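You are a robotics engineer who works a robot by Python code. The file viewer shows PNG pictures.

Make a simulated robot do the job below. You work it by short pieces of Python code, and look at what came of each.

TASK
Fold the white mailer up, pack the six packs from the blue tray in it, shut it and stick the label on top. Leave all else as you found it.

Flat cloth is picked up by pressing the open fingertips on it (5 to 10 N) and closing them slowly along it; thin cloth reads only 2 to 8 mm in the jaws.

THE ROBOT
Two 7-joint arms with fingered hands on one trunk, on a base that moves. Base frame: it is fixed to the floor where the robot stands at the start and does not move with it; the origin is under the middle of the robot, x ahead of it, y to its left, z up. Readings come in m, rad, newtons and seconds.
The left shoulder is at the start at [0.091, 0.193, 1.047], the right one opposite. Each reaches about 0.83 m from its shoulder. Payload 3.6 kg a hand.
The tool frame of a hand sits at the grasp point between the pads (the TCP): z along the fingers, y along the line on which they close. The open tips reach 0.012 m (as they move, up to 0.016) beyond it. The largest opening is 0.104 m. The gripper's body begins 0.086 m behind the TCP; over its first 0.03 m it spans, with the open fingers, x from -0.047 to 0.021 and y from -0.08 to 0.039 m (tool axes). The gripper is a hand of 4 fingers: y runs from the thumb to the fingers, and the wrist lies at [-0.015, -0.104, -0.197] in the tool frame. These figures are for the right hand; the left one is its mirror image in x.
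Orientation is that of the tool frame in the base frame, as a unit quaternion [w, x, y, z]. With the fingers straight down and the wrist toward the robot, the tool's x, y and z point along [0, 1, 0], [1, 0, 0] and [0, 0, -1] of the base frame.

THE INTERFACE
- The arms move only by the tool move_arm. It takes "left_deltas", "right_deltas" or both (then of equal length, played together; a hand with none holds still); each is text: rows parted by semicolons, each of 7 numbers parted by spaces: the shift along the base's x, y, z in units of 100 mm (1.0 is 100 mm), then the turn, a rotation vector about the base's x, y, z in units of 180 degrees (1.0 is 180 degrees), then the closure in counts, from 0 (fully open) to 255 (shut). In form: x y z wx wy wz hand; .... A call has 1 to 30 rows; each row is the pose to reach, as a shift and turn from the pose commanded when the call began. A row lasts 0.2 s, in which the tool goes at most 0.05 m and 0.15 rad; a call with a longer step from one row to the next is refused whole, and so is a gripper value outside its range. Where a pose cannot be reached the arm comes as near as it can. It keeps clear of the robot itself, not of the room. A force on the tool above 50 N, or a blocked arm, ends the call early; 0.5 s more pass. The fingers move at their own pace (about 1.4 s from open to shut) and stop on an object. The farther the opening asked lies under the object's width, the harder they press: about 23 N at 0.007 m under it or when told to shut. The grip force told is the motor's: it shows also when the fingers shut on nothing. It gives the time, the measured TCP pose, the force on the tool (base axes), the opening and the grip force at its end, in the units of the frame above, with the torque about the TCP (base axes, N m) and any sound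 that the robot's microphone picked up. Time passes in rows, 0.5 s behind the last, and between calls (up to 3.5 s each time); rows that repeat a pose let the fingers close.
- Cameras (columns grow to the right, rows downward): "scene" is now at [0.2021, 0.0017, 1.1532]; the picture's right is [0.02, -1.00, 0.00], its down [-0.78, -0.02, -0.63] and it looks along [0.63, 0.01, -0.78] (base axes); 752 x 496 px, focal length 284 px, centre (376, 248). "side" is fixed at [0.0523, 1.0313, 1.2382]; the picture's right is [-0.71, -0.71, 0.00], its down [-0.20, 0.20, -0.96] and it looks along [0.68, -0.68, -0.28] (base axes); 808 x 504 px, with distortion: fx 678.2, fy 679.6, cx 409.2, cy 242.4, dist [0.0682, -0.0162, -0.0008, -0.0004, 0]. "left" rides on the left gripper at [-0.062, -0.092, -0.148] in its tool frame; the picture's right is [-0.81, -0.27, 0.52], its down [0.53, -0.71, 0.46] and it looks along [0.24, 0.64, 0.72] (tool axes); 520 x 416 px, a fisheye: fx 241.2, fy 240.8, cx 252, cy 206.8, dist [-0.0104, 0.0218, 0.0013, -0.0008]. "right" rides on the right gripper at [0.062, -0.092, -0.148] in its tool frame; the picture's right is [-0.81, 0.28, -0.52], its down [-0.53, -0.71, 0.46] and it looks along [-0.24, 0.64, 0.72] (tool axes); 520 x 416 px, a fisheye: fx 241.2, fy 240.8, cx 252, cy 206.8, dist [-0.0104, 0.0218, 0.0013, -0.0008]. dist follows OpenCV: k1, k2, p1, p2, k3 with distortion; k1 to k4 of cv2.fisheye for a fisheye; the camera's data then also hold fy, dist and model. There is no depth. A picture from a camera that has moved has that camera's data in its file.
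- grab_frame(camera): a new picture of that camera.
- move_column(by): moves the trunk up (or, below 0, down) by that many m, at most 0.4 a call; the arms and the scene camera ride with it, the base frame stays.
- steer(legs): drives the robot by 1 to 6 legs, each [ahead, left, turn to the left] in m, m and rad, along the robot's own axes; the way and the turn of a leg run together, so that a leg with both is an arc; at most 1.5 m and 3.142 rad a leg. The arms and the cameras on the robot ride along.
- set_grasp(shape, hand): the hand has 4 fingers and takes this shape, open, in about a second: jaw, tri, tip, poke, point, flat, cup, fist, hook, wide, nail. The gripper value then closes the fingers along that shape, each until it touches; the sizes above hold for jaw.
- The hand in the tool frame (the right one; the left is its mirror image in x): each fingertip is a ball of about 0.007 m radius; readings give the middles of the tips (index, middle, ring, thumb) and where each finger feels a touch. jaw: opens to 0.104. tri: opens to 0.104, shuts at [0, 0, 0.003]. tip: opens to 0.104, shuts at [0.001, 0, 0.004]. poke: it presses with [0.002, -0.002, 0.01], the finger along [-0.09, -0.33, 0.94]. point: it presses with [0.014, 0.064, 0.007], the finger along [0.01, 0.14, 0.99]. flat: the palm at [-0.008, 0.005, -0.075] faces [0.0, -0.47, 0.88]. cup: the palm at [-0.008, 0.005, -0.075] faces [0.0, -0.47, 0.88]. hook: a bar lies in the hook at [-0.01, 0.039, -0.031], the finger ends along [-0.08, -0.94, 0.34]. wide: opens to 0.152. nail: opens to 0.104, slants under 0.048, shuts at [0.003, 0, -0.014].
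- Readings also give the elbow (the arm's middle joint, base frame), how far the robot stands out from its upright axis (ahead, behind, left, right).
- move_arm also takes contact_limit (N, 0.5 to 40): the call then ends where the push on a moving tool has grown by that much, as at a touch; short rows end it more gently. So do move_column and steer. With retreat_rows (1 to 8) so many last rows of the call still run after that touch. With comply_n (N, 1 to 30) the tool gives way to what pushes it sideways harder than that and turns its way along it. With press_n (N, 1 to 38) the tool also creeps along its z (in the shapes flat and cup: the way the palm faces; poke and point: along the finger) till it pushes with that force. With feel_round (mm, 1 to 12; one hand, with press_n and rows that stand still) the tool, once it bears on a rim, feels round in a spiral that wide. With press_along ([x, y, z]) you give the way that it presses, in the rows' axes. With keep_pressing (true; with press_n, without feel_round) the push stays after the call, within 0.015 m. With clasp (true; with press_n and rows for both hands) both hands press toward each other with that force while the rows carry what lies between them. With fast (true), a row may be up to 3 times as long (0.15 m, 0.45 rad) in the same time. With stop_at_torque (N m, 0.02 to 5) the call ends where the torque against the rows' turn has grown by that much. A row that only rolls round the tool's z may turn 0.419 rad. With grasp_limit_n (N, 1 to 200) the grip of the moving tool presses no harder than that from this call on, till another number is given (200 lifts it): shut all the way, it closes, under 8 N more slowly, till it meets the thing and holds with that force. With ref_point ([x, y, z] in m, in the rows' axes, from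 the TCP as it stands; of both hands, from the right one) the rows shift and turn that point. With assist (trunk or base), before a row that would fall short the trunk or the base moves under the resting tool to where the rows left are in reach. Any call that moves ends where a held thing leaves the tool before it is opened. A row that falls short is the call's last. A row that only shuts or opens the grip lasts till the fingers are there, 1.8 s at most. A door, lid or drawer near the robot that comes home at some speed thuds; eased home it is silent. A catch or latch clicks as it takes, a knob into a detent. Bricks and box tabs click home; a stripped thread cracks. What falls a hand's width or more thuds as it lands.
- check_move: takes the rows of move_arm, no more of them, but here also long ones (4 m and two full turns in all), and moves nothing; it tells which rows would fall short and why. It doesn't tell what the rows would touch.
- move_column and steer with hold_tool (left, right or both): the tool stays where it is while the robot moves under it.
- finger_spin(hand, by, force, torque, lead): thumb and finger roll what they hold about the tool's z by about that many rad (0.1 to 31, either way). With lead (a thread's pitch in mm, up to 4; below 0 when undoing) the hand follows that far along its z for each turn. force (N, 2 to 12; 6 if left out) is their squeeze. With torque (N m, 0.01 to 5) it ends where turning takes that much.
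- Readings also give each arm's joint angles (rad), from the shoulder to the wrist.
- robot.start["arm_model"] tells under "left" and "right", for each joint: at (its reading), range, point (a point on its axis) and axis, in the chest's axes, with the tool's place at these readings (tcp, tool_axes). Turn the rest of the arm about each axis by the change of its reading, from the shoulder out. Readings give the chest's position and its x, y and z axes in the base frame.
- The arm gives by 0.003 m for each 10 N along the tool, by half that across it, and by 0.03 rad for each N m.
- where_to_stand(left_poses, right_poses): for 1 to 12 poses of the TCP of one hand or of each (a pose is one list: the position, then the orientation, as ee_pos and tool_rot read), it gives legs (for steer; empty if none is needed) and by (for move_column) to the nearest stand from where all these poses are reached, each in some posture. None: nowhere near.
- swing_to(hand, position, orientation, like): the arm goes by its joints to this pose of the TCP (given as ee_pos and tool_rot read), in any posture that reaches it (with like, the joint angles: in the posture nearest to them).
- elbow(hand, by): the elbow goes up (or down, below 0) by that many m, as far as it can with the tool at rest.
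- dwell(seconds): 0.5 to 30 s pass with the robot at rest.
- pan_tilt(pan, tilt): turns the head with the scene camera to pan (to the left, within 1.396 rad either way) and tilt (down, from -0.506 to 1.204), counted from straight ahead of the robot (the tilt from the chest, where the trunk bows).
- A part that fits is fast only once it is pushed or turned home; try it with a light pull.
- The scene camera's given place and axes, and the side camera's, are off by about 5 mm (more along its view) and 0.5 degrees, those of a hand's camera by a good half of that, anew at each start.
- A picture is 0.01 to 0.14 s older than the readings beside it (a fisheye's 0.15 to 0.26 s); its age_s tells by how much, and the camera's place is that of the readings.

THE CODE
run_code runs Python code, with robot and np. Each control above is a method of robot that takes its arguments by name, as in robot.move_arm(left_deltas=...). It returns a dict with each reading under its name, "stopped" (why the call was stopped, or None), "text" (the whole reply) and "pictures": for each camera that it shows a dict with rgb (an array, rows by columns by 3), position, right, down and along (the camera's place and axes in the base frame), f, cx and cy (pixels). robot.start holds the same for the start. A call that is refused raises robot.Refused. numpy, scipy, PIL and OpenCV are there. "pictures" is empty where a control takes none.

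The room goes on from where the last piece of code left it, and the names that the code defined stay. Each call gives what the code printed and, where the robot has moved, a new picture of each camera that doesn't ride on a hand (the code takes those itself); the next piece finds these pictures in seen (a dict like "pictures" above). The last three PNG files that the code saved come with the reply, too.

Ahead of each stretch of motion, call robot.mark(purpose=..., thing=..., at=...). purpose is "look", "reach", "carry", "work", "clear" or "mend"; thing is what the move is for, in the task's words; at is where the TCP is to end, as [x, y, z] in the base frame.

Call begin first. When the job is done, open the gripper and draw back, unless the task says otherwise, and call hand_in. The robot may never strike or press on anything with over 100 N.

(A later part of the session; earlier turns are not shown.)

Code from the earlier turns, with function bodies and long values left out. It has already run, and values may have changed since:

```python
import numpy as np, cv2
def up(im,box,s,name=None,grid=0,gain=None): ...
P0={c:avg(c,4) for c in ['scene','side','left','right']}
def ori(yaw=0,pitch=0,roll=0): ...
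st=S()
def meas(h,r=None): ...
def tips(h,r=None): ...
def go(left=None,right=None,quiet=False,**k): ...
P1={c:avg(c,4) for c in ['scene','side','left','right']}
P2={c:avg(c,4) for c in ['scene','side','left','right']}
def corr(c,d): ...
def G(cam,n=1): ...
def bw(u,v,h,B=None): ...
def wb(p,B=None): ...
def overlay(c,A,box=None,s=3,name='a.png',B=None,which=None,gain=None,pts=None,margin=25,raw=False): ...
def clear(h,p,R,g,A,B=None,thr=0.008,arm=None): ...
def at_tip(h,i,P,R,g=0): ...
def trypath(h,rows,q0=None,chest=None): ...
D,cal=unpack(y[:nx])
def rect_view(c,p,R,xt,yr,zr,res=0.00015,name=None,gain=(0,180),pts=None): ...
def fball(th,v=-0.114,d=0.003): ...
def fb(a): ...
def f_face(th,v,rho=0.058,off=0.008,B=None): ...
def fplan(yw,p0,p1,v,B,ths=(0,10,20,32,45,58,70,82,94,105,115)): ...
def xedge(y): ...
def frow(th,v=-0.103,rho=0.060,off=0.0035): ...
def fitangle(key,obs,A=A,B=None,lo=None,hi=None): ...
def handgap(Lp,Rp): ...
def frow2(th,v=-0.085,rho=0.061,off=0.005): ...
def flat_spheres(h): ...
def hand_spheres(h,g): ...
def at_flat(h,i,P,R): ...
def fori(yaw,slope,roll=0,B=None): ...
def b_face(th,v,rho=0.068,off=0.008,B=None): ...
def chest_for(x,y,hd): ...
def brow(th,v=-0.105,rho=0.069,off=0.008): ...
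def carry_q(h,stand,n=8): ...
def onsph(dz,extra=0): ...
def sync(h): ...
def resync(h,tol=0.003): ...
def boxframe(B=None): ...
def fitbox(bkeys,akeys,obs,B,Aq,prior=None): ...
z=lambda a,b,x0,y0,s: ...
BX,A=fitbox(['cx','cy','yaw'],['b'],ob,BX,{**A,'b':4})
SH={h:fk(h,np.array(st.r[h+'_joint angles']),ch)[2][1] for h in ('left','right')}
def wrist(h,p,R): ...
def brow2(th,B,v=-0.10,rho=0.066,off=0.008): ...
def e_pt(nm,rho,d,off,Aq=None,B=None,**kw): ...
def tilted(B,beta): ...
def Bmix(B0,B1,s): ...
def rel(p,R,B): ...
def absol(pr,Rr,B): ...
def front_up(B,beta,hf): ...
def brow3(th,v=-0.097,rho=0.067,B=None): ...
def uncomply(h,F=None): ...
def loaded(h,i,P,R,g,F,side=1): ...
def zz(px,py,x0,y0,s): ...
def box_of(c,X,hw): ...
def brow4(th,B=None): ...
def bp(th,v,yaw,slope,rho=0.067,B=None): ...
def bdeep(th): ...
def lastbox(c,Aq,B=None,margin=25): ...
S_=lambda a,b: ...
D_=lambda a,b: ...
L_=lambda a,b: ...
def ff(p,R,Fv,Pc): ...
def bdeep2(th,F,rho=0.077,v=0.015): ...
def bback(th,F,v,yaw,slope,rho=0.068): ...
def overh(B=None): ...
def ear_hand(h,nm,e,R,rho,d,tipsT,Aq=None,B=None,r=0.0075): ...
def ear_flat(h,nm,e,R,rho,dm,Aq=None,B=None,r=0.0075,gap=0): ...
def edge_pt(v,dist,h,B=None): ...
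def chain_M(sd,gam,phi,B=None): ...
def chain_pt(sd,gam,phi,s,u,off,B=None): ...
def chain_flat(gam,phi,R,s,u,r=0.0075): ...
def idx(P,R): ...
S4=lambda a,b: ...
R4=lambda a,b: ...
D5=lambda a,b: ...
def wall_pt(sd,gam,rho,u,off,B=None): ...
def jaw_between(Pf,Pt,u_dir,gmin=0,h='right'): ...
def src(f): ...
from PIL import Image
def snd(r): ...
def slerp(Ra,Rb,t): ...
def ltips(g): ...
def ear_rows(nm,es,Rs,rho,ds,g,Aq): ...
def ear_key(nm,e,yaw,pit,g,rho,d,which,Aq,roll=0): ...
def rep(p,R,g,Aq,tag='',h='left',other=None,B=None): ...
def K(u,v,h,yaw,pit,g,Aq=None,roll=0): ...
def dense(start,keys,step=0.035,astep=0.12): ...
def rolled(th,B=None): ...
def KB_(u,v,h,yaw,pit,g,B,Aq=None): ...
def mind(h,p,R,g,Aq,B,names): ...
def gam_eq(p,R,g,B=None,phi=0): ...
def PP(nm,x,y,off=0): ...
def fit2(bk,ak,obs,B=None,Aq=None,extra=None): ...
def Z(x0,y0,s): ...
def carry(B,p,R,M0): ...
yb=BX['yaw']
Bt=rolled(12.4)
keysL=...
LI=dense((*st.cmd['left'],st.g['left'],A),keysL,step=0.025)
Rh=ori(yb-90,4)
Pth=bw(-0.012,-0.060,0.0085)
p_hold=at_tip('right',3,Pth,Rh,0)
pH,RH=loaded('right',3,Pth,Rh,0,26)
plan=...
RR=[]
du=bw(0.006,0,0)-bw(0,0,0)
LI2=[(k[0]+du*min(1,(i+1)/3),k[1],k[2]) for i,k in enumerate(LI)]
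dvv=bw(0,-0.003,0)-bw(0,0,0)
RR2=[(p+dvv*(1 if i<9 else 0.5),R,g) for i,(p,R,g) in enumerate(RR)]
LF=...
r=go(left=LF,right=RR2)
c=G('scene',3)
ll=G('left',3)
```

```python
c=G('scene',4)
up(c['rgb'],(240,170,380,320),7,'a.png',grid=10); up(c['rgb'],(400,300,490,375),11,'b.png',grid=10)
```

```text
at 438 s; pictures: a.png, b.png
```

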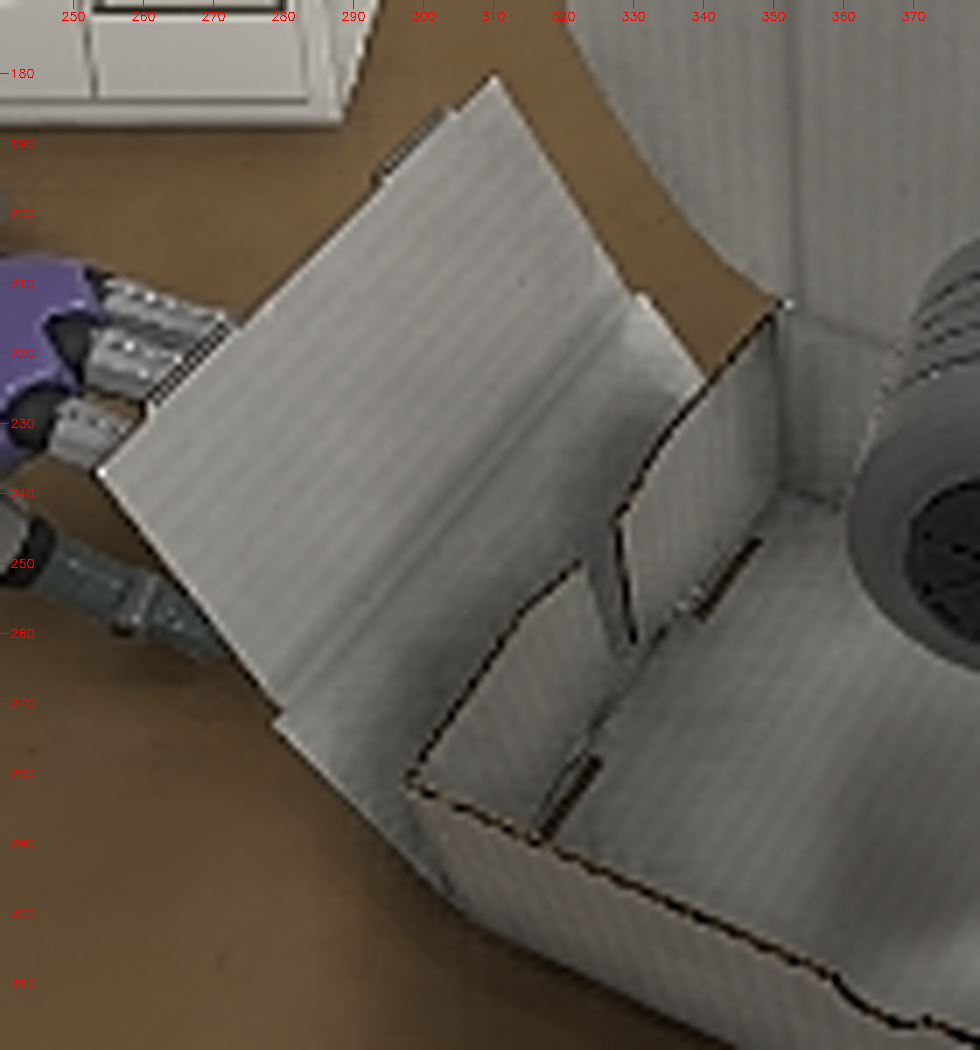

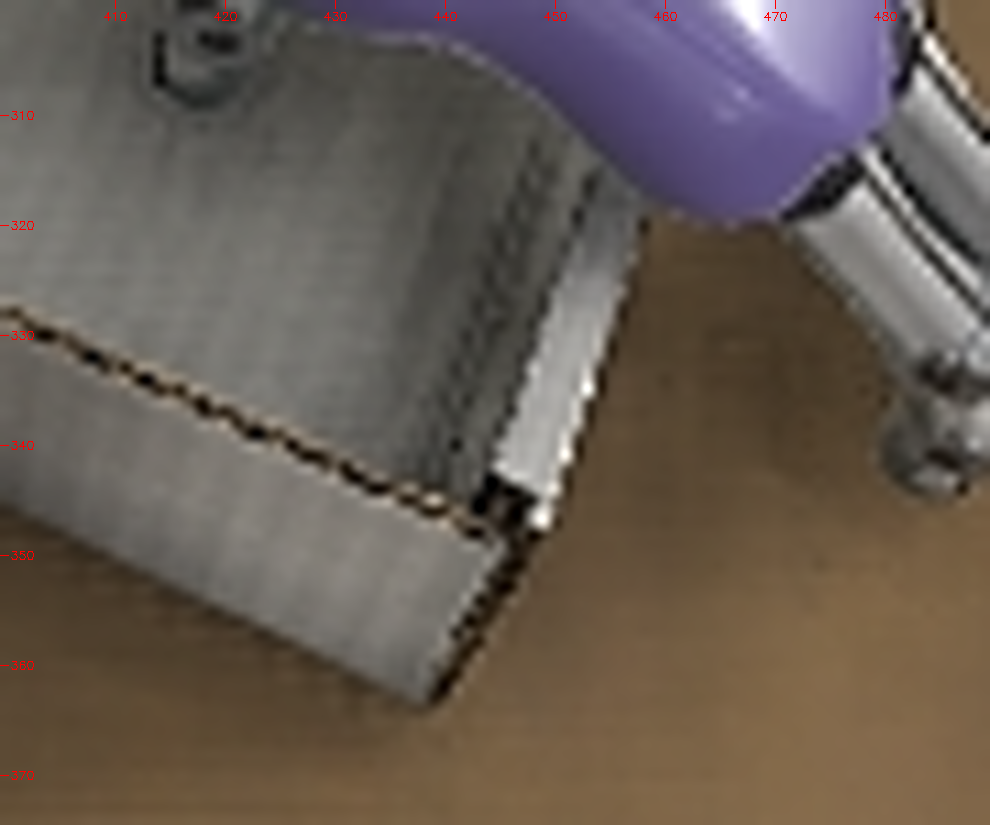

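```python
z1=Z(240,170,7); z2=Z(400,300,11)
obs=[(c,z1(494,75),PP('il',0.0815,0.076,0.001)),(c,z1(97,472),PP('il',-0.0815,0.076,0.001)),(c,z1(270,722),PP('sl',-0.0863,0.0778,0.001)),(c,z1(642,292),PP('sl',0.0863,0.0778,0.001)),
     (c,z1(410,785),PP('f',-0.0778,0.1296)),(c,z1(780,302),PP('b',0.0778,0.1296)),(c,z1(580,563),PP('efl',-0.061,0.0824)),(c,z1(618,522),PP('ebl',0.061,0.0824)),(c,z1(634,642),PP('ebl',0.003,0.0824)),
     (c,z2(508,540),PP('f',-0.0778,-0.1296)),(c,z2(430,710),PP('floor',-0.0863,-0.1331)),(c,z1(760,538),PP('floor',0.061,0.1265,0.0015)),(c,z1(598,758),PP('floor',-0.028,0.1265,0.0015))]
Bn,An=fit2(['cx','cy','yaw'],['f','b','efl','ebl','sl','tl'],obs,Aq={**A,'sl':58})
BX.update({k:float(Bn[k]) for k in ('cx','cy','yaw')}); A.update({k:float(An[k]) for k in ['f','b','efl','ebl','sl','tl']}); yb=BX['yaw']
pl,Rl=meas('left'); print(wb(pl).round(3),[wb(t).round(3) for t in tips('left')],gam_eq(pl,Rl,128,None,A['tl']))
print([wb(t).round(3) for t in tips('right')])
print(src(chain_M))
```

```text
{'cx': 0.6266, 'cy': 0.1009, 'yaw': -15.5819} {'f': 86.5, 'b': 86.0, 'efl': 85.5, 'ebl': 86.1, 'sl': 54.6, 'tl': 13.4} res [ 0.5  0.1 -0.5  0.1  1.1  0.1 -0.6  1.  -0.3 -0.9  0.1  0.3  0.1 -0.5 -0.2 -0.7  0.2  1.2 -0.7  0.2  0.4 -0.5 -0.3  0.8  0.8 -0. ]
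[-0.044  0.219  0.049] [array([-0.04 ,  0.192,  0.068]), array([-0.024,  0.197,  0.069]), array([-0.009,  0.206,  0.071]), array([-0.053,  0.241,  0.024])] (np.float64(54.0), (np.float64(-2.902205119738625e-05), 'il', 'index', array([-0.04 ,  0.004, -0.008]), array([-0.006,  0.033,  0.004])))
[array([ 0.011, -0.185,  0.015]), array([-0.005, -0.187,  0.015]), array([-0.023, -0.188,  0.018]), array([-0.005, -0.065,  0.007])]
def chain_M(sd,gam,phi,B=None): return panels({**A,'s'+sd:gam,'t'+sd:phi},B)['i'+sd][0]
at 438 s; pictures: none, as the robot has not moved
```

```python
U=boxframe(BX)[:3,0]
def fing_key(gam,phi,s,u,yaw,pit,g):
    R=ori(yb+yaw,pit); M=chain_M('l',gam,phi); n=M[:3,2]; T=ltips(g)[:3]@R.T; i=int(np.argmax(T@n))
    p=chain_pt('l',gam,phi,s,u,-0.0085)-T[1]; p=p-n*((T[i]-T[1])@n)
    return p,R,g,{**A,'sl':gam,'tl':phi}
def both_key(gam,phi,s,rho,uf,ut,gap=0.0):
    Pf=chain_pt('l',gam,phi,s,uf,-0.0085); Pt=wall_pt('l',gam,rho,ut,-0.0085-gap)
    p,R,g,d=jaw_between(Pf,Pt,U); return p,R,g,{**A,'sl':gam,'tl':phi}
keys=[fing_key(64,14,0.02,-0.022,-70,43,120),fing_key(75,15,0.034,-0.02,-72,44,110),fing_key(86,18,0.046,-0.018,-73,45,95),fing_key(90,30,0.054,-0.016,-74,45,75),fing_key(90,46,0.057,-0.014,-75,45,62)]
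for phi,s,rho,uf,ut,gap in [(62,0.057,0.053,-0.02,-0.035,0.002),(78,0.057,0.054,-0.017,-0.031,0.001),(95,0.057,0.052,-0.014,-0.024,0.001),(112,0.057,0.047,-0.011,-0.017,0.001),(128,0.057,0.042,-0.009,-0.012,0.001),(143,0.056,0.037,-0.008,-0.008,0.001),(155,0.055,0.034,-0.008,-0.008,0.001),(163,0.053,0.033,-0.008,-0.008,0.001)]:
    keys.append(both_key(89.5,phi,s,rho,uf,ut,gap))
LS=dense((*st.cmd['left'],st.g['left'],A),keys,step=0.03,astep=0.11)
oth=(*meas('right'),0)
for i,k in enumerate(LS):
    z=boxframe(BX)[:3,:3].T@k[1][:,2]
    rep(*k,tag='%d g%.0f f%.0f pit%.0f'%(i,k[3]['sl'],k[3]['tl'],np.degrees(np.arccos(-z[2]))),other=oth)
print(trypath('left',[k[:3] for k in LS])[0])
```

```text
0 g64 f14 pit43 [-0.042  0.209  0.072] 120 | index/il:0 middle/il:5 | 0.164 reach 0.56
1 g75 f15 pit44 [-0.039  0.192  0.093] 110 | index/il:0 middle/il:5 | 0.137 reach 0.54
2 g86 f18 pit45 [-0.037  0.165  0.107] 95 | index/il:-0 middle/il:4 | 0.104 reach 0.53
3 g90 f30 pit45 [-0.035  0.144  0.109] 75 | index/il:-0 middle/il:4 | 0.08 reach 0.52
4 g90 f46 pit45 [-0.033  0.128  0.102] 62 | index/il:0 middle/il:3 | 0.068 reach 0.51
5 g90 f54 pit46 [-0.03   0.122  0.095] 65 | index/il:0 middle/il:1 ring/il:6 | 0.068 reach 0.53
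6 g90 f62 pit48 [-0.027  0.116  0.088] 69 | thumb/efl:2 thumb/sl:3 index/il:0 middle/il:-1 ring/il:2 | 0.068 reach 0.55
7 g90 f70 pit42 [-0.026  0.113  0.085] 75 | thumb/efl:2 thumb/sl:2 index/il:-0 middle/il:-1 ring/il:2 | 0.07 reach 0.54
8 g90 f78 pit37 [-0.024  0.111  0.081] 81 | thumb/efl:1 thumb/sl:1 index/il:0 middle/il:-1 ring/il:1 | 0.073 reach 0.53
9 g90 f86 pit31 [-0.021  0.109  0.077] 87 | thumb/efl:1 thumb/sl:2 index/il:-0 middle/il:-1 ring/il:1 | 0.073 reach 0.52
10 g90 f95 pit26 [-0.019  0.108  0.072] 93 | thumb/efl:0 thumb/sl:1 index/il:0 middle/il:-1 ring/il:1 | 0.072 reach 0.52
11 g90 f104 pit21 [-0.016  0.108  0.066] 100 | thumb/efl:-0 thumb/sl:1 index/il:-0 middle/il:-1 ring/il:1 | 0.071 reach 0.51
12 g90 f112 pit17 [-0.014  0.108  0.061] 107 | thumb/efl:-1 thumb/sl:1 index/il:-0 middle/il:-1 ring/il:2 | 0.066 reach 0.51
13 g90 f120 pit13 [-0.012  0.109  0.056] 117 | thumb/efl:-1 thumb/sl:1 thumb/tl:6 index/il:-0 middle/il:-1 ring/il:2 | 0.064 reach 0.5
14 g90 f128 pit9 [-0.01  0.11  0.05] 127 | thumb/efl:-1 thumb/sl:1 thumb/tl:5 index/il:-0 middle/il:-1 ring/il:2 | 0.062 reach 0.5
15 g90 f143 pit4 [-0.008  0.114  0.042] 152 | thumb/efl:-2 thumb/sl:1 thumb/tl:3 index/il:-0 middle/il:-0 ring/il:2 | 0.064 reach 0.5
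16 g90 f155 pit1 [-0.008  0.119  0.037] 175 | thumb/efl:-2 thumb/sl:0 thumb/tl:3 index/il:-0 middle/il:-0 ring/il:2 | 0.066 reach 0.5
17 g90 f163 pit3 [-0.008  0.122  0.035] 193 | thumb/efl:-2 thumb/sl:0 thumb/tl:3 index/il:-0 middle/il:-0 ring/il:2 | 0.067 reach 0.49
err 0.000 0.0 margin [1.57 0.96 1.48 0.95 0.44 0.32 1.24] elb [0.43 0.43 1.09]
at 438 s; pictures: none, as the robot has not moved
```

```python
robot.mark(purpose='work', thing='left side wall of the white mailer', at=[float(x) for x in LS[-1][0]])
r=go(left=[k[:3] for k in LS[:10]]); snd(r)
c=G('scene',3); Aq={**LS[9][3],'efl':90,'ebl':90}; overlay(c,Aq,box=(240,170,400,330),name='a.png',s=6)
ll=G('left',3); overlay(ll,Aq,box=(100,40,460,400),s=3,name='b.png')
rr=G('right',2); Image.fromarray(rr['rgb'].astype(np.uint8)).resize((1040,832)).save('c.png')
```

```text
t 440.5 stopped: None
  left p [0.6354 0.2138 0.9263] F [-2.0, 3.3, 2.0] T [-0.01, -0.04, -0.02] w 0.0659 gf 5.1 q [1.319, 0.674, -1.031, 1.215, 2.264, -1.464, -1.532]
  extra {'left_touch': [None, [0.0145, 0.0406, 0.0126], None, [-0.0022, -0.034, 0.0076]], 'right_touch': [None, None, None, [0.0026, -0.0686, 0.0061]], "left joints allow a turn about the tool's z of": [1.571, -4.189]}
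  SOUND: []
at 446 s; pictures: scene, side, a.png, b.png, c.png
```

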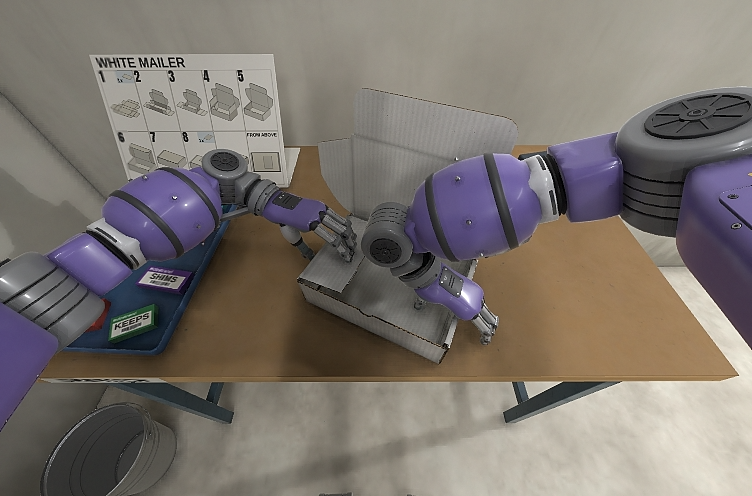

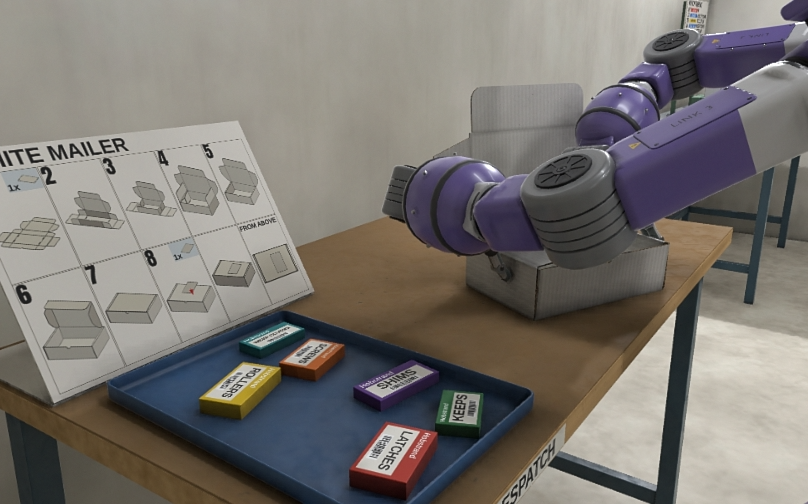

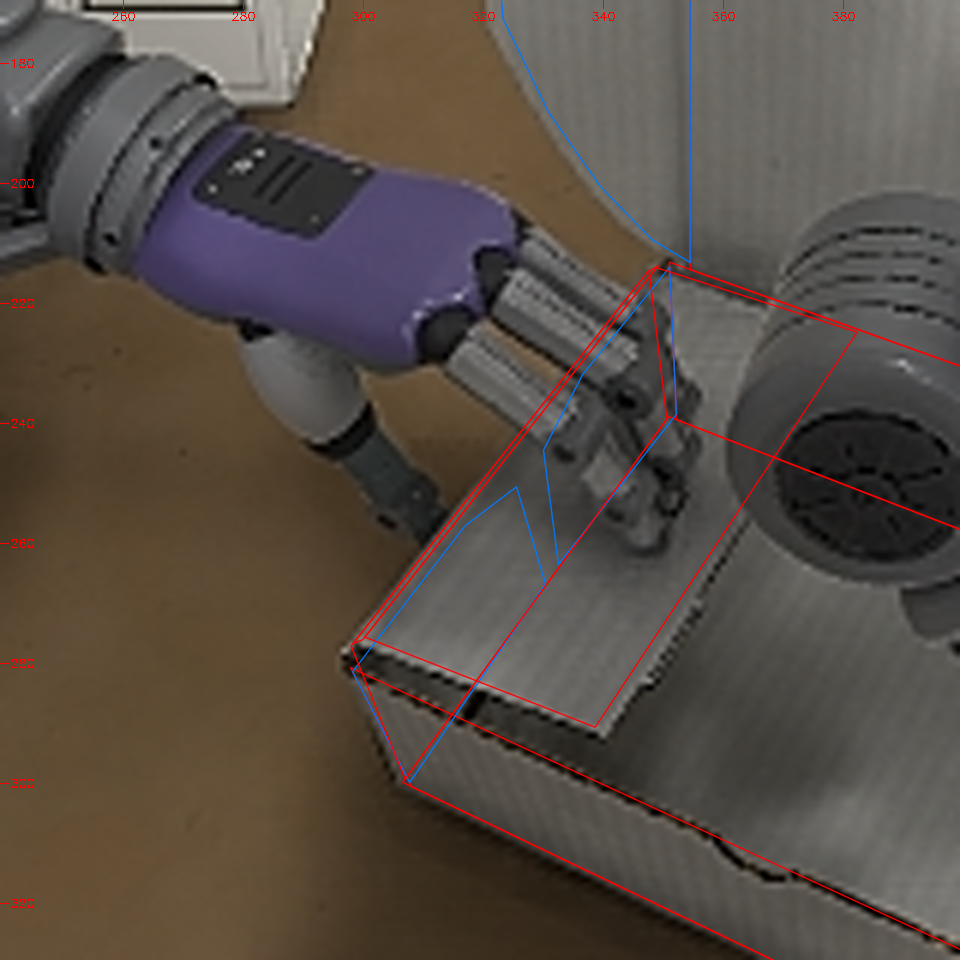

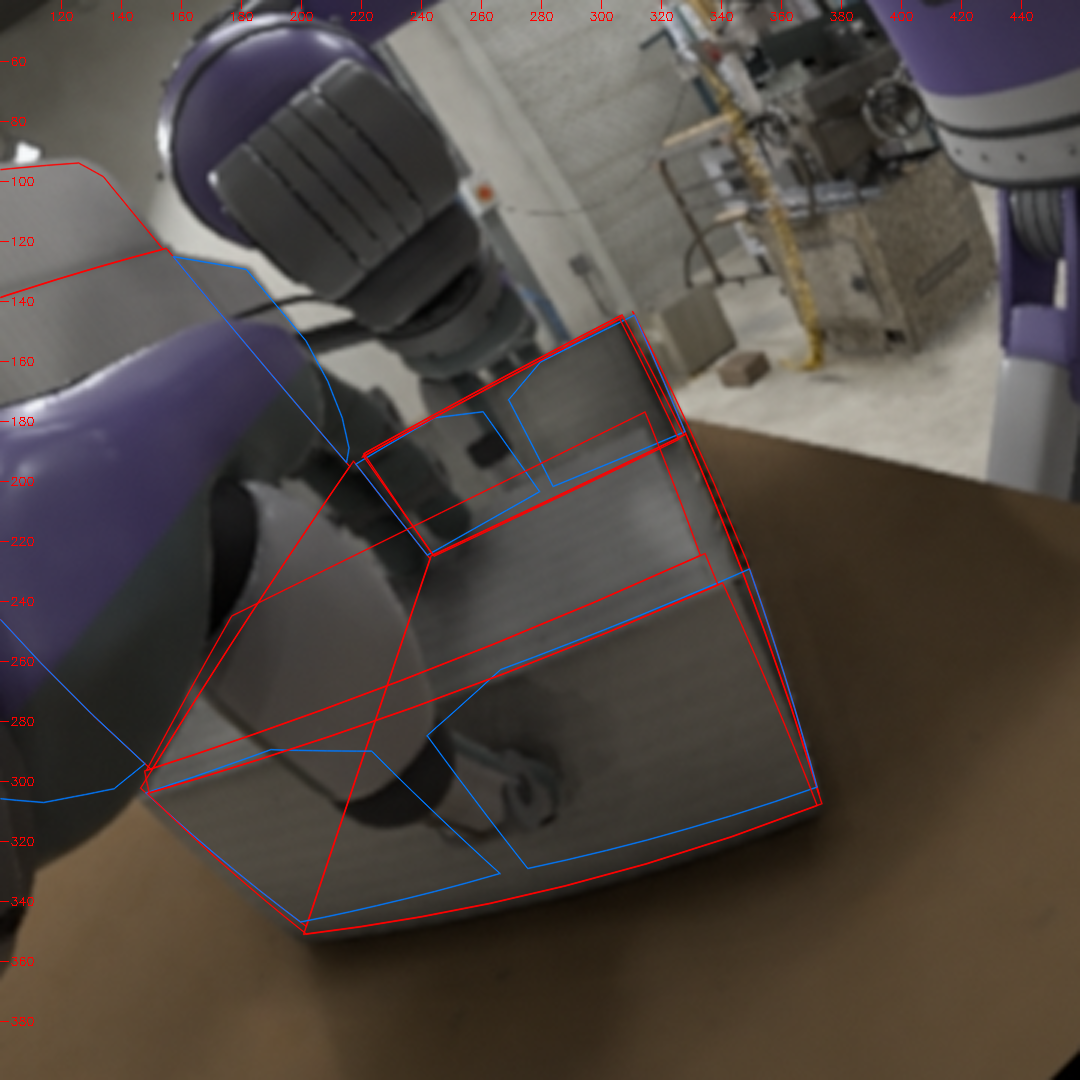

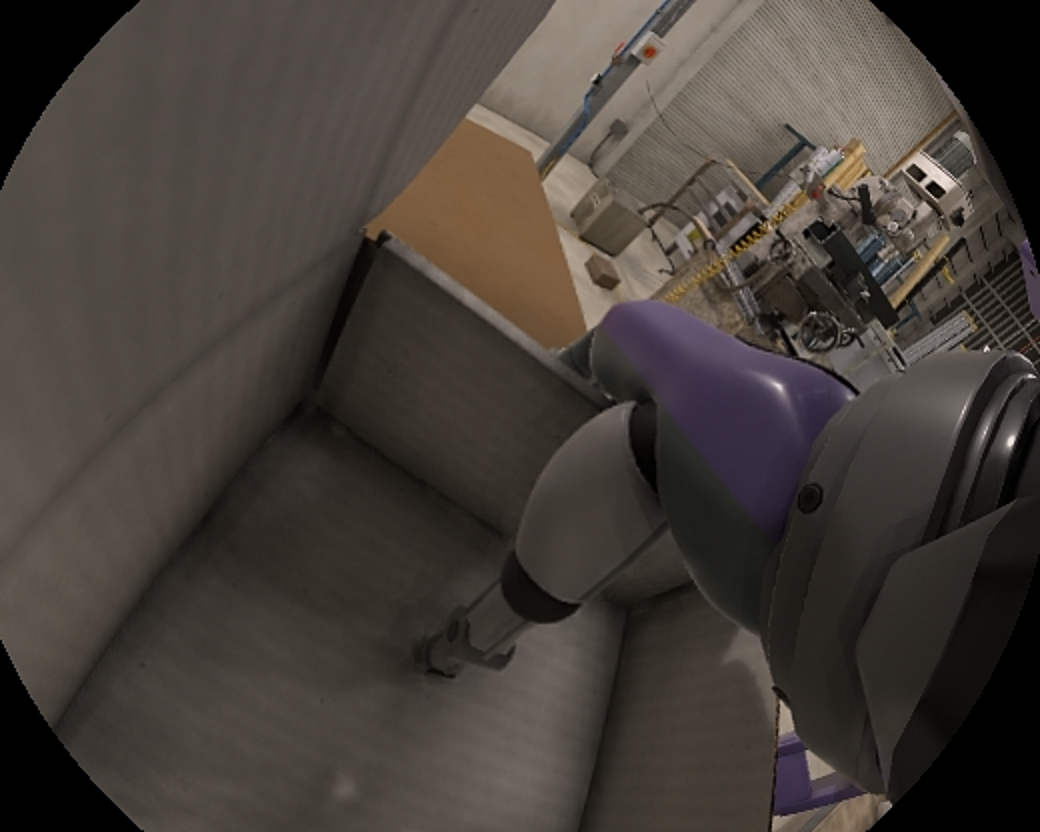

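```python
dvv=bw(0,0.0012,0)-bw(0,0,0)
rowsL=[(k[0]+dvv,k[1],k[2]) for k in LS[10:]]
r=go(left=rowsL); snd(r)
print([wb(t).round(4) for t in tips('left')])
if r['stopped'] is None and np.linalg.norm(r['left_contact_force'])<15:
    RvL=ori(yb-90,0); R0=st.cmd['left'][1]
    rowsL=[(bw(-0.008,v,h),slerp(R0,RvL,t),g) for t,(v,h,g) in zip([.3,.6,1,1,1,1,1],[(.1255,.036,206),(.1275,.037,219),(.129,.037,232),(.130,.037,245),(.1305,.037,255),(.1305,.037,255),(.1305,.037,255)])]
    r=go(left=rowsL); snd(r)
    print([wb(t).round(4) for t in tips('left')])
c=G('scene',3); Aq={**A,'sl':90,'tl':180,'efl':90,'ebl':90}; overlay(c,Aq,box=(240,170,400,330),name='a.png',s=6,raw=True)
ll=G('left',3); overlay(ll,Aq,box=(100,40,460,400),s=3,name='b.png',raw=True)
```

```text
t 450.4 stopped: stopped in row 8 (left hand): the held thing left the tool; the commanded pose is now the measured one
  left p [0.6533 0.2214 0.8858] F [0.6, -0.9, 0.1] T [-0.06, -0.01, -0.01] w 0.0366 gf 6.4 q [1.485, 0.627, -1.237, 1.405, 1.765, -1.391, -1.351]
  extra {'left_touch': [[-0.0067, 0.0211, 0.0067], [0.0114, 0.0208, 0.0064], None, [0.0002, -0.0161, 0.0021]], 'right_touch': [None, None, None, [0.0021, -0.0627, 0.0087]], "left joints allow a turn about the tool's z of": [1.92, -1.92], 'stopped in row 8 (left hand)': 'the held thing left the tool; the commanded pose is now the measured one'}
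  SOUND: []
[array([-0.0128,  0.0966,  0.0288]), array([0.0048, 0.0978, 0.0285]), array([0.021 , 0.0979, 0.0327]), array([-0.0069,  0.146 ,  0.033 ])]
at 455 s; pictures: scene, side, a.png, b.png
```

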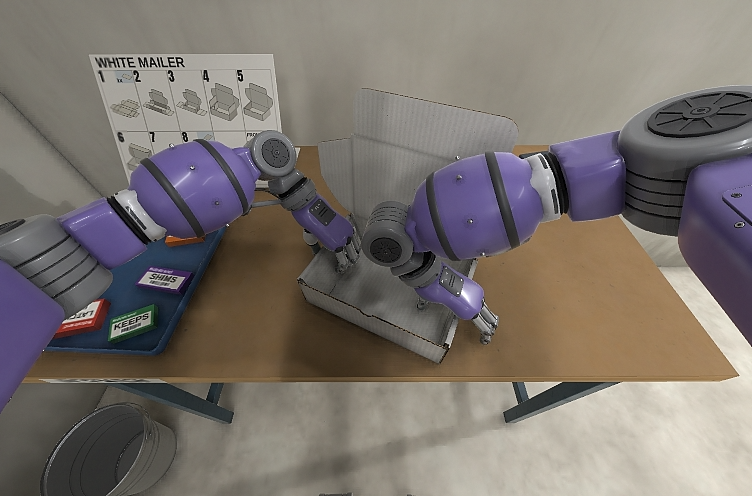

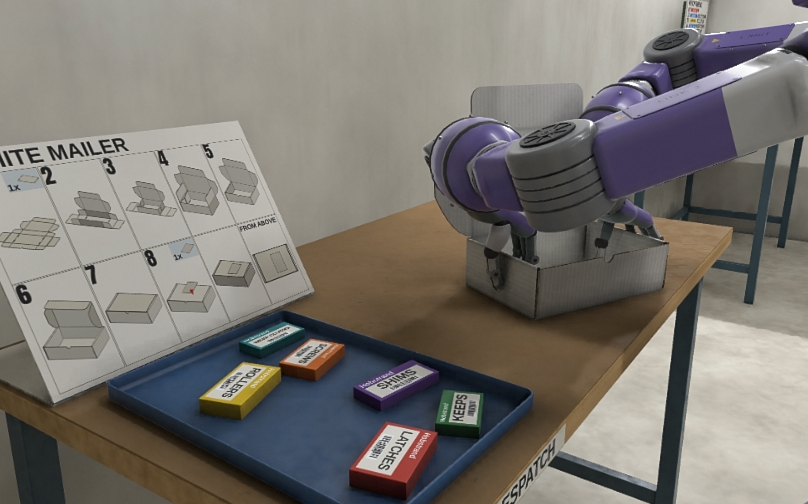

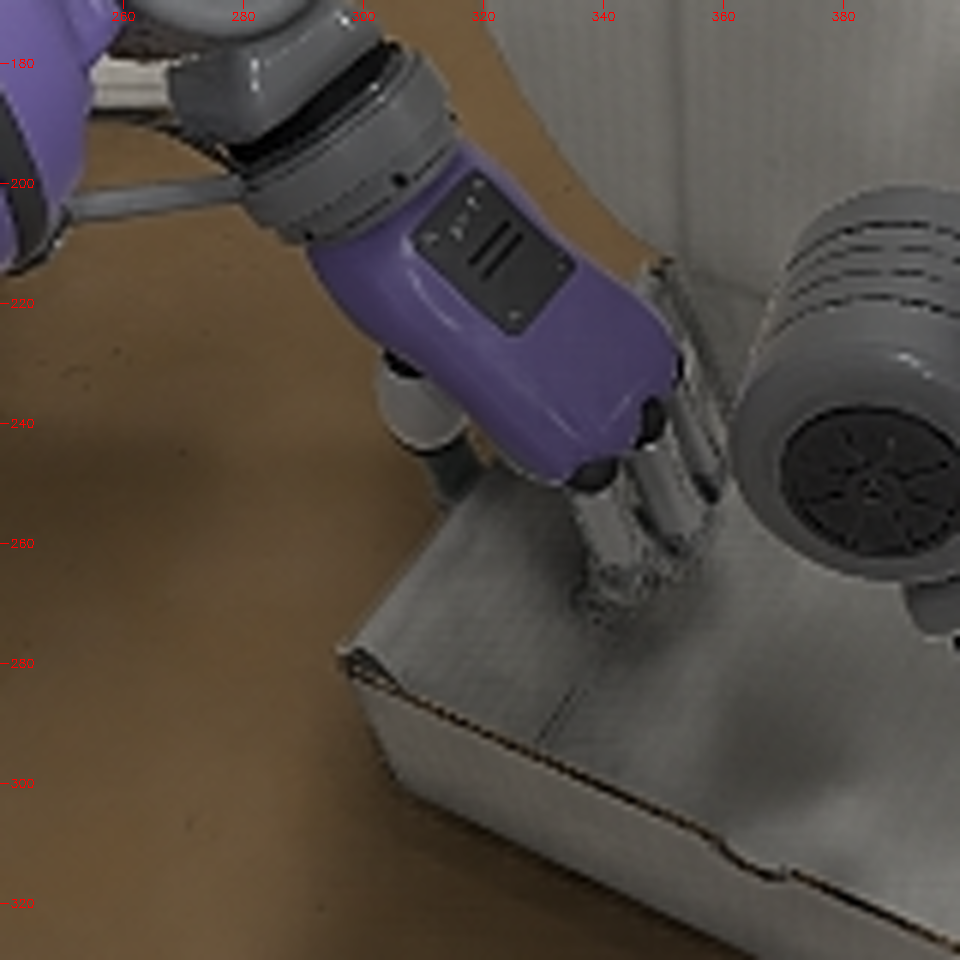

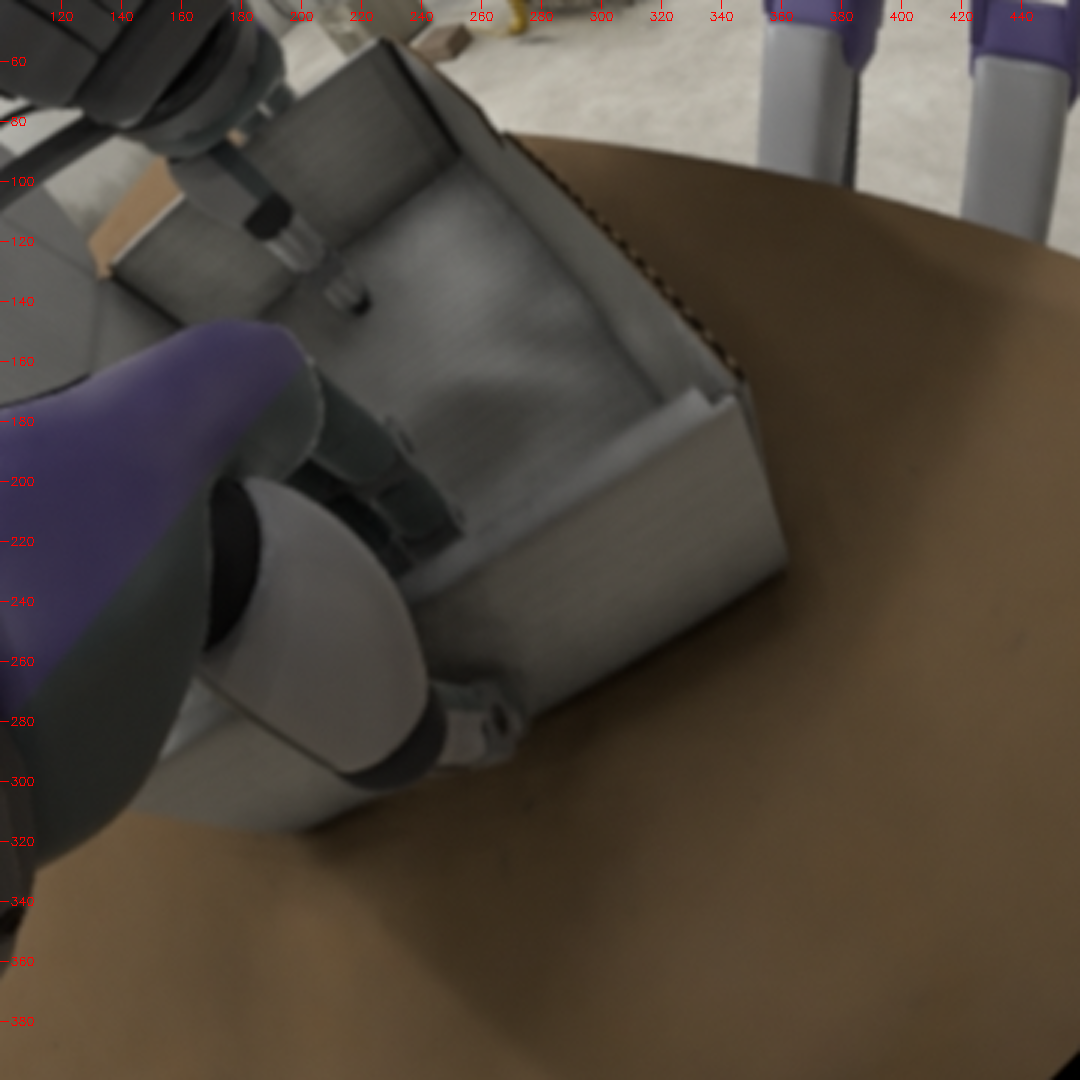

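```python
print(wb(st.cmd['left'][0]).round(4), wb(meas('left')[0]).round(4), st.g)
sync_ok=np.linalg.norm(st.cmd['left'][0]-meas('left')[0])<0.002
if not sync_ok: st.cmd['left']=meas('left')
RvL=ori(yb-90,0); R0=st.cmd['left'][1]
rowsL=[(bw(-0.008,v,h),slerp(R0,RvL,t),g) for t,(v,h,g) in zip([.2,.4,.6,.8,1,1,1,1,1,1],[(.123,.034,196),(.125,.0345,208),(.127,.035,220),(.1285,.0355,232),(.130,.036,244),(.131,.036,255),(.1315,.036,255),(.1315,.036,255),(.1315,.036,255),(.1315,.036,255)])]
r=go(left=rowsL); snd(r)
print([wb(t).round(4) for t in tips('left')])
```

```text
[-0.0067  0.1232  0.0338] [-0.0067  0.1232  0.0338] {'left': np.float64(193.06075341968798), 'right': 0}
t 459.3 stopped: None
  left p [0.6538 0.23   0.886 ] F [1.1, 3.7, -2.0] T [-0.01, 0.0, -0.09] w 0.0131 gf 23.0 q [1.468, 0.641, -1.21, 1.367, 1.81, -1.408, -1.414]
  extra {'left_mean force': [0.14, 1.95, -2.07], 'left_touch': [[-0.0058, 0.0059, 0.0022], [0.0113, 0.0057, 0.0018], [0.0273, 0.0056, -0.0004], [0.0, -0.0033, 0.0009]], 'right_mean force': [-0.14, -0.21, 6.56], 'right_touch': [None, None, None, [0.0036, -0.0615, 0.008]], "left joints allow a turn about the tool's z of": [1.92, -1.92]}
  SOUND: []
[array([-0.0149,  0.121 ,  0.0324]), array([0.0022, 0.1211, 0.0317]), array([0.0186, 0.121 , 0.0353]), array([-0.0083,  0.1398,  0.0332])]
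at 460 s; pictures: scene, side
```

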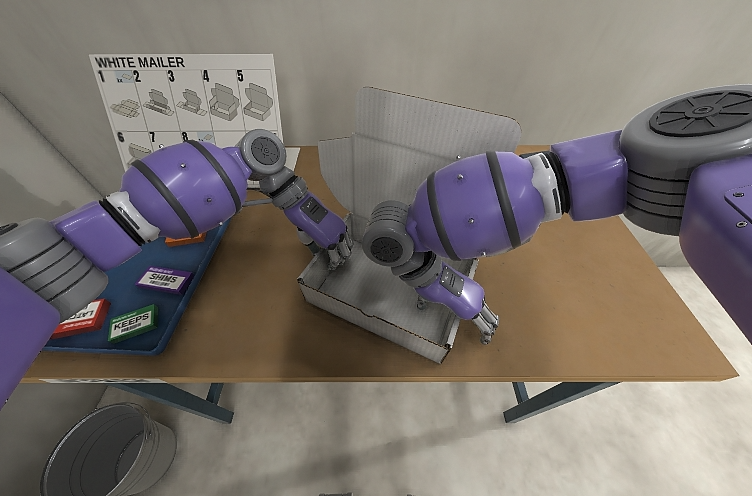

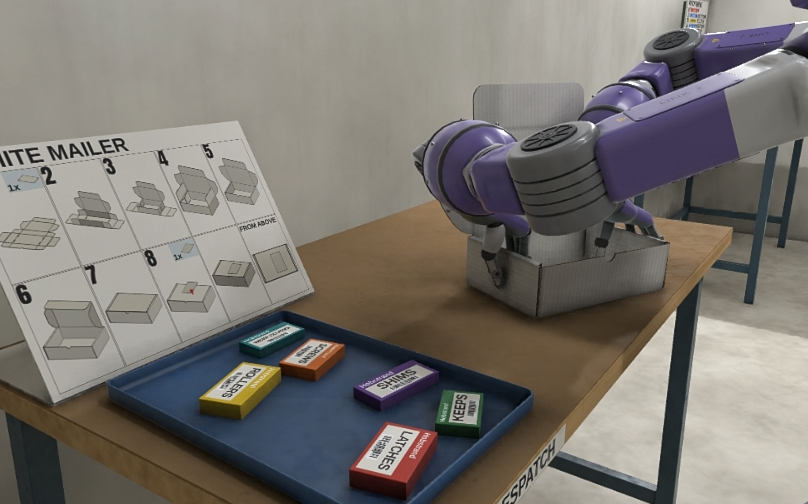

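```python
robot.mark(purpose='work', thing='tabs of the left side wall', at=[float(x) for x in bw(-0.008,0.1312,0.02)])
rowsL=[(bw(-0.008,0.1312,h),RvL,255) for h in [0.035,0.032,0.029,0.026,0.023,0.020,0.018,0.018]]
r=go(left=rowsL,grasp_limit_n=12); snd(r)
print([wb(t).round(4) for t in tips('left')], r['right_contact_force'], wb(st.cmd['right'][0]).round(4), wb(meas('right')[0]).round(4))
c=G('scene',3); overlay(c,Aq,box=(240,170,400,330),name='a.png',s=6,raw=True)
ll=G('left',3); overlay(ll,Aq,box=(100,40,460,400),s=3,name='b.png',raw=True)
```

```text
t 462.1 stopped: None
  left p [0.6545 0.2292 0.8742] F [0.4, 3.7, 9.4] T [0.01, -0.02, -0.04] w 0.0113 gf 11.8 q [1.447, 0.628, -1.21, 1.344, 1.796, -1.391, -1.438]
  extra {'left_touch': [[-0.0059, 0.0058, 0.0027], [0.0112, 0.0051, 0.0035], [0.028, 0.0048, -0.0022], [0.001, -0.0045, 0.0023]], 'right_touch': [None, None, None, [0.0037, -0.0621, 0.008]], "left joints allow a turn about the tool's z of": [1.92, -2.094], 'heard': 'click, click'}
  SOUND: ['heard: click, click']
[array([-0.0136,  0.1202,  0.0186]), array([0.0031, 0.1201, 0.0193]), array([0.019 , 0.1211, 0.0239]), array([-0.007 ,  0.1404,  0.0208])] [1.2, -1.0, 5.7] [ 0.0003 -0.1301  0.0036] [ 0.0014 -0.1244  0.0143]
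at 466 s; pictures: scene, side, a.png, b.png
```

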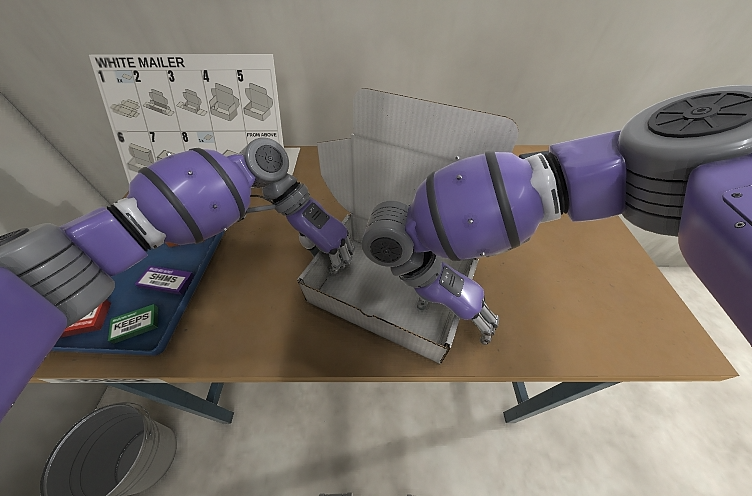

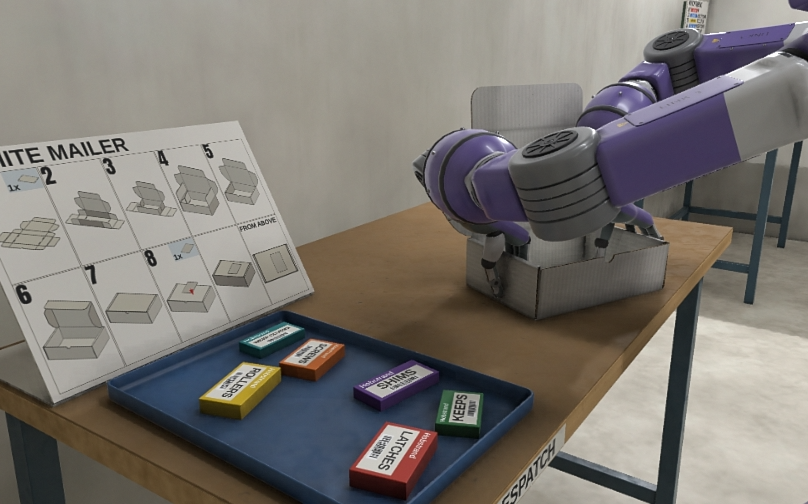

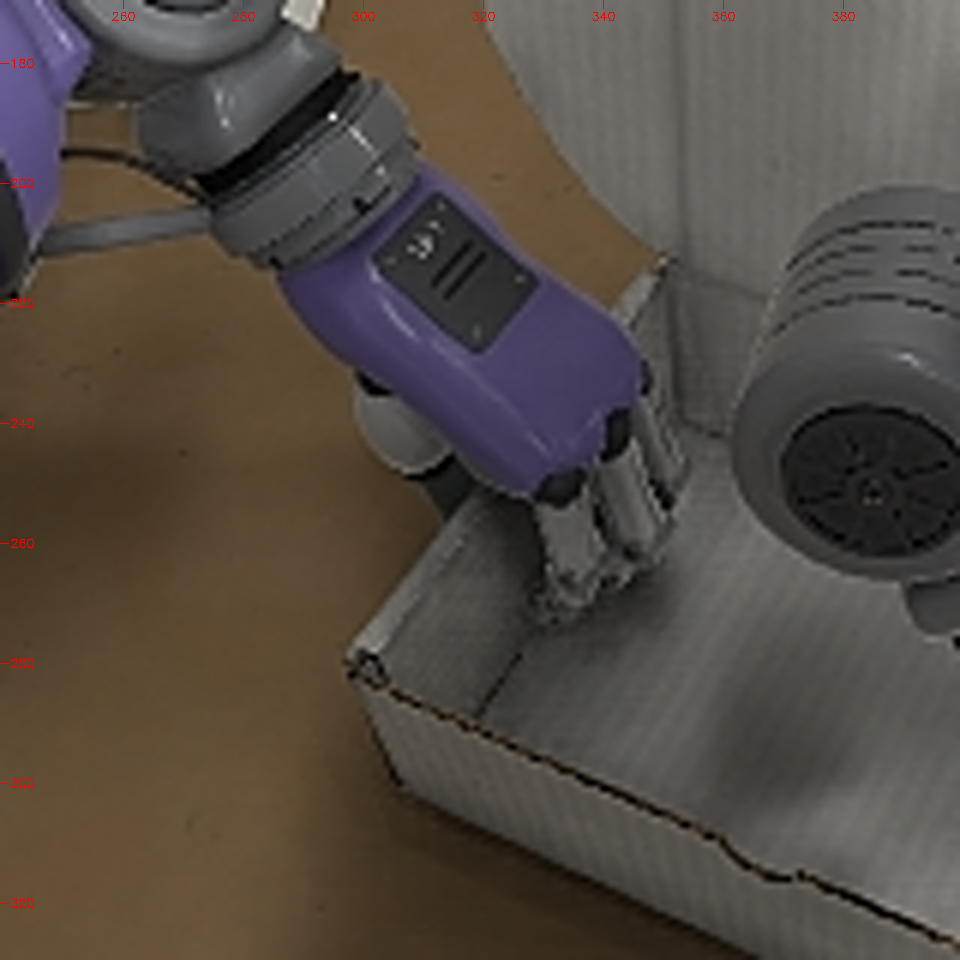

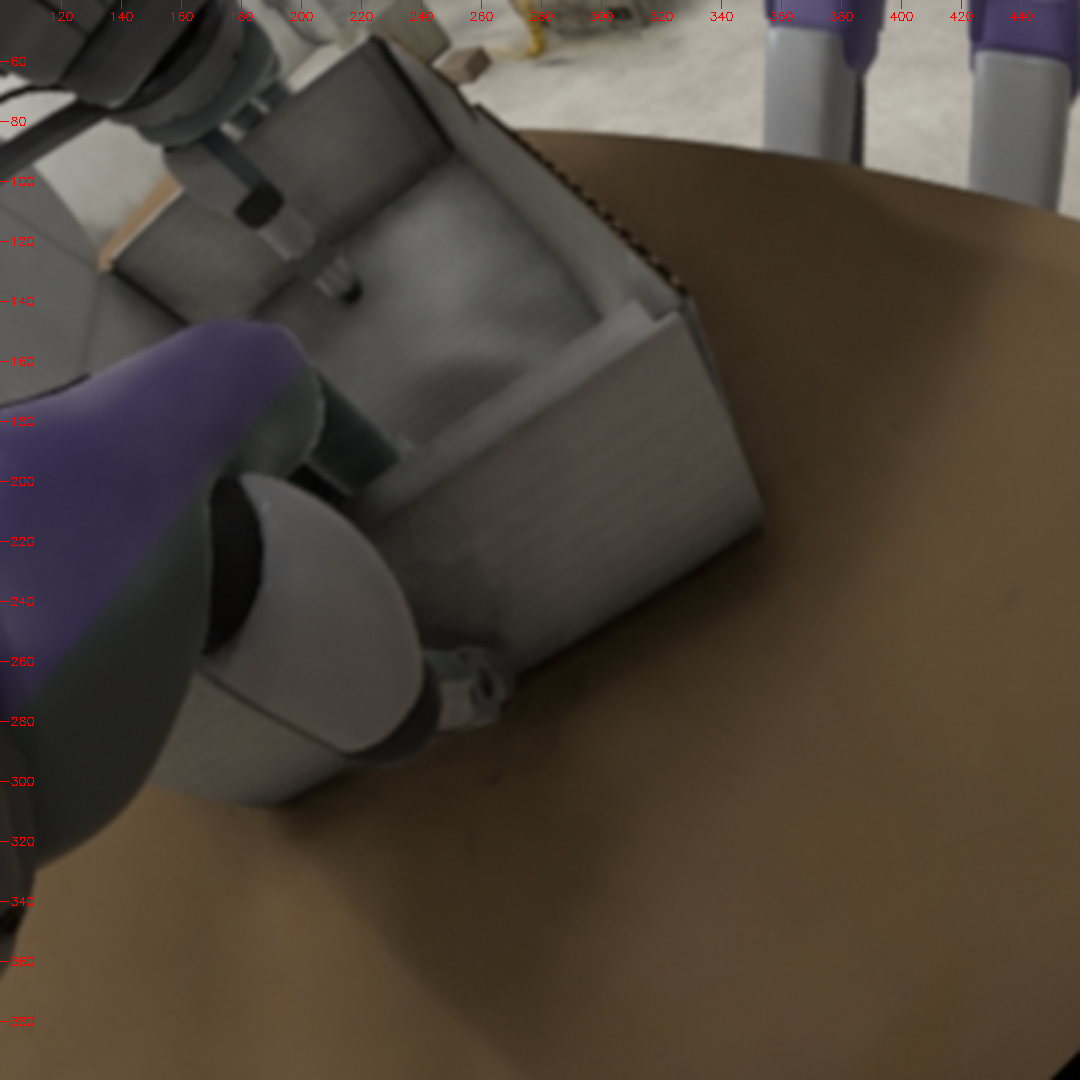

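```python
A.update({'sl':90,'tl':180,'efl':90,'ebl':90,'b':87,'f':87})
print([ (n,list(v.keys())) for n,v in [('P0',P0),('P1',P1),('P2',P2)]]); print(list(cal.keys()))
s=G('side',8); c=G('scene',6)
up(s['rgb'],(180,305,500,504),4,'a.png',grid=20)
for n,P in [('P0',P0),('P1',P1),('P2',P2)]:
    k=P['scene'] if 'scene' in P else P
    print(n,np.round(k['position'],3),np.round(k['along'],2))
print(np.round(c['position'],3))
```

```text
[('P0', ['scene', 'side', 'left', 'right']), ('P1', ['scene', 'side', 'left', 'right']), ('P2', ['scene', 'side', 'left', 'right'])]
['scene', 'side', 'left', 'right']
P0 [0.202 0.002 1.153] [ 0.63  0.01 -0.78]
P1 [0.152 0.002 1.337] [ 0.63  0.01 -0.78]
P2 [0.272 0.051 1.337] [ 0.63  0.01 -0.78]
[0.345 0.07  1.34 ]
at 476 s; pictures: a.png
```

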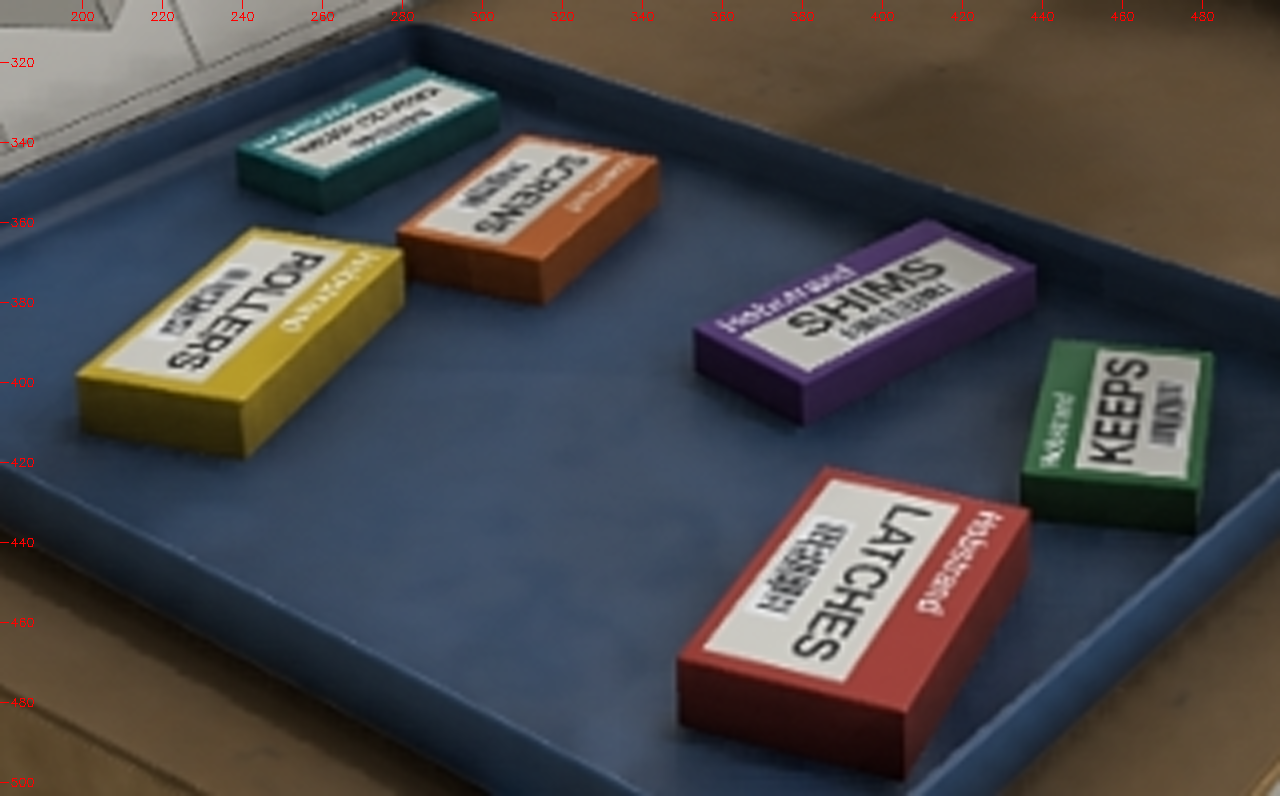

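```python
c2=corr(P2['scene'],cal['scene'])
print(c2['rgb'].shape)
Image.fromarray(np.clip(c2['rgb'],0,255).astype(np.uint8)).save('b.png')
up(c2['rgb'],(20,170,250,340),5,'a.png',grid=20)
```

```text
(496, 752, 3)
at 476 s; pictures: b.png, a.png
```

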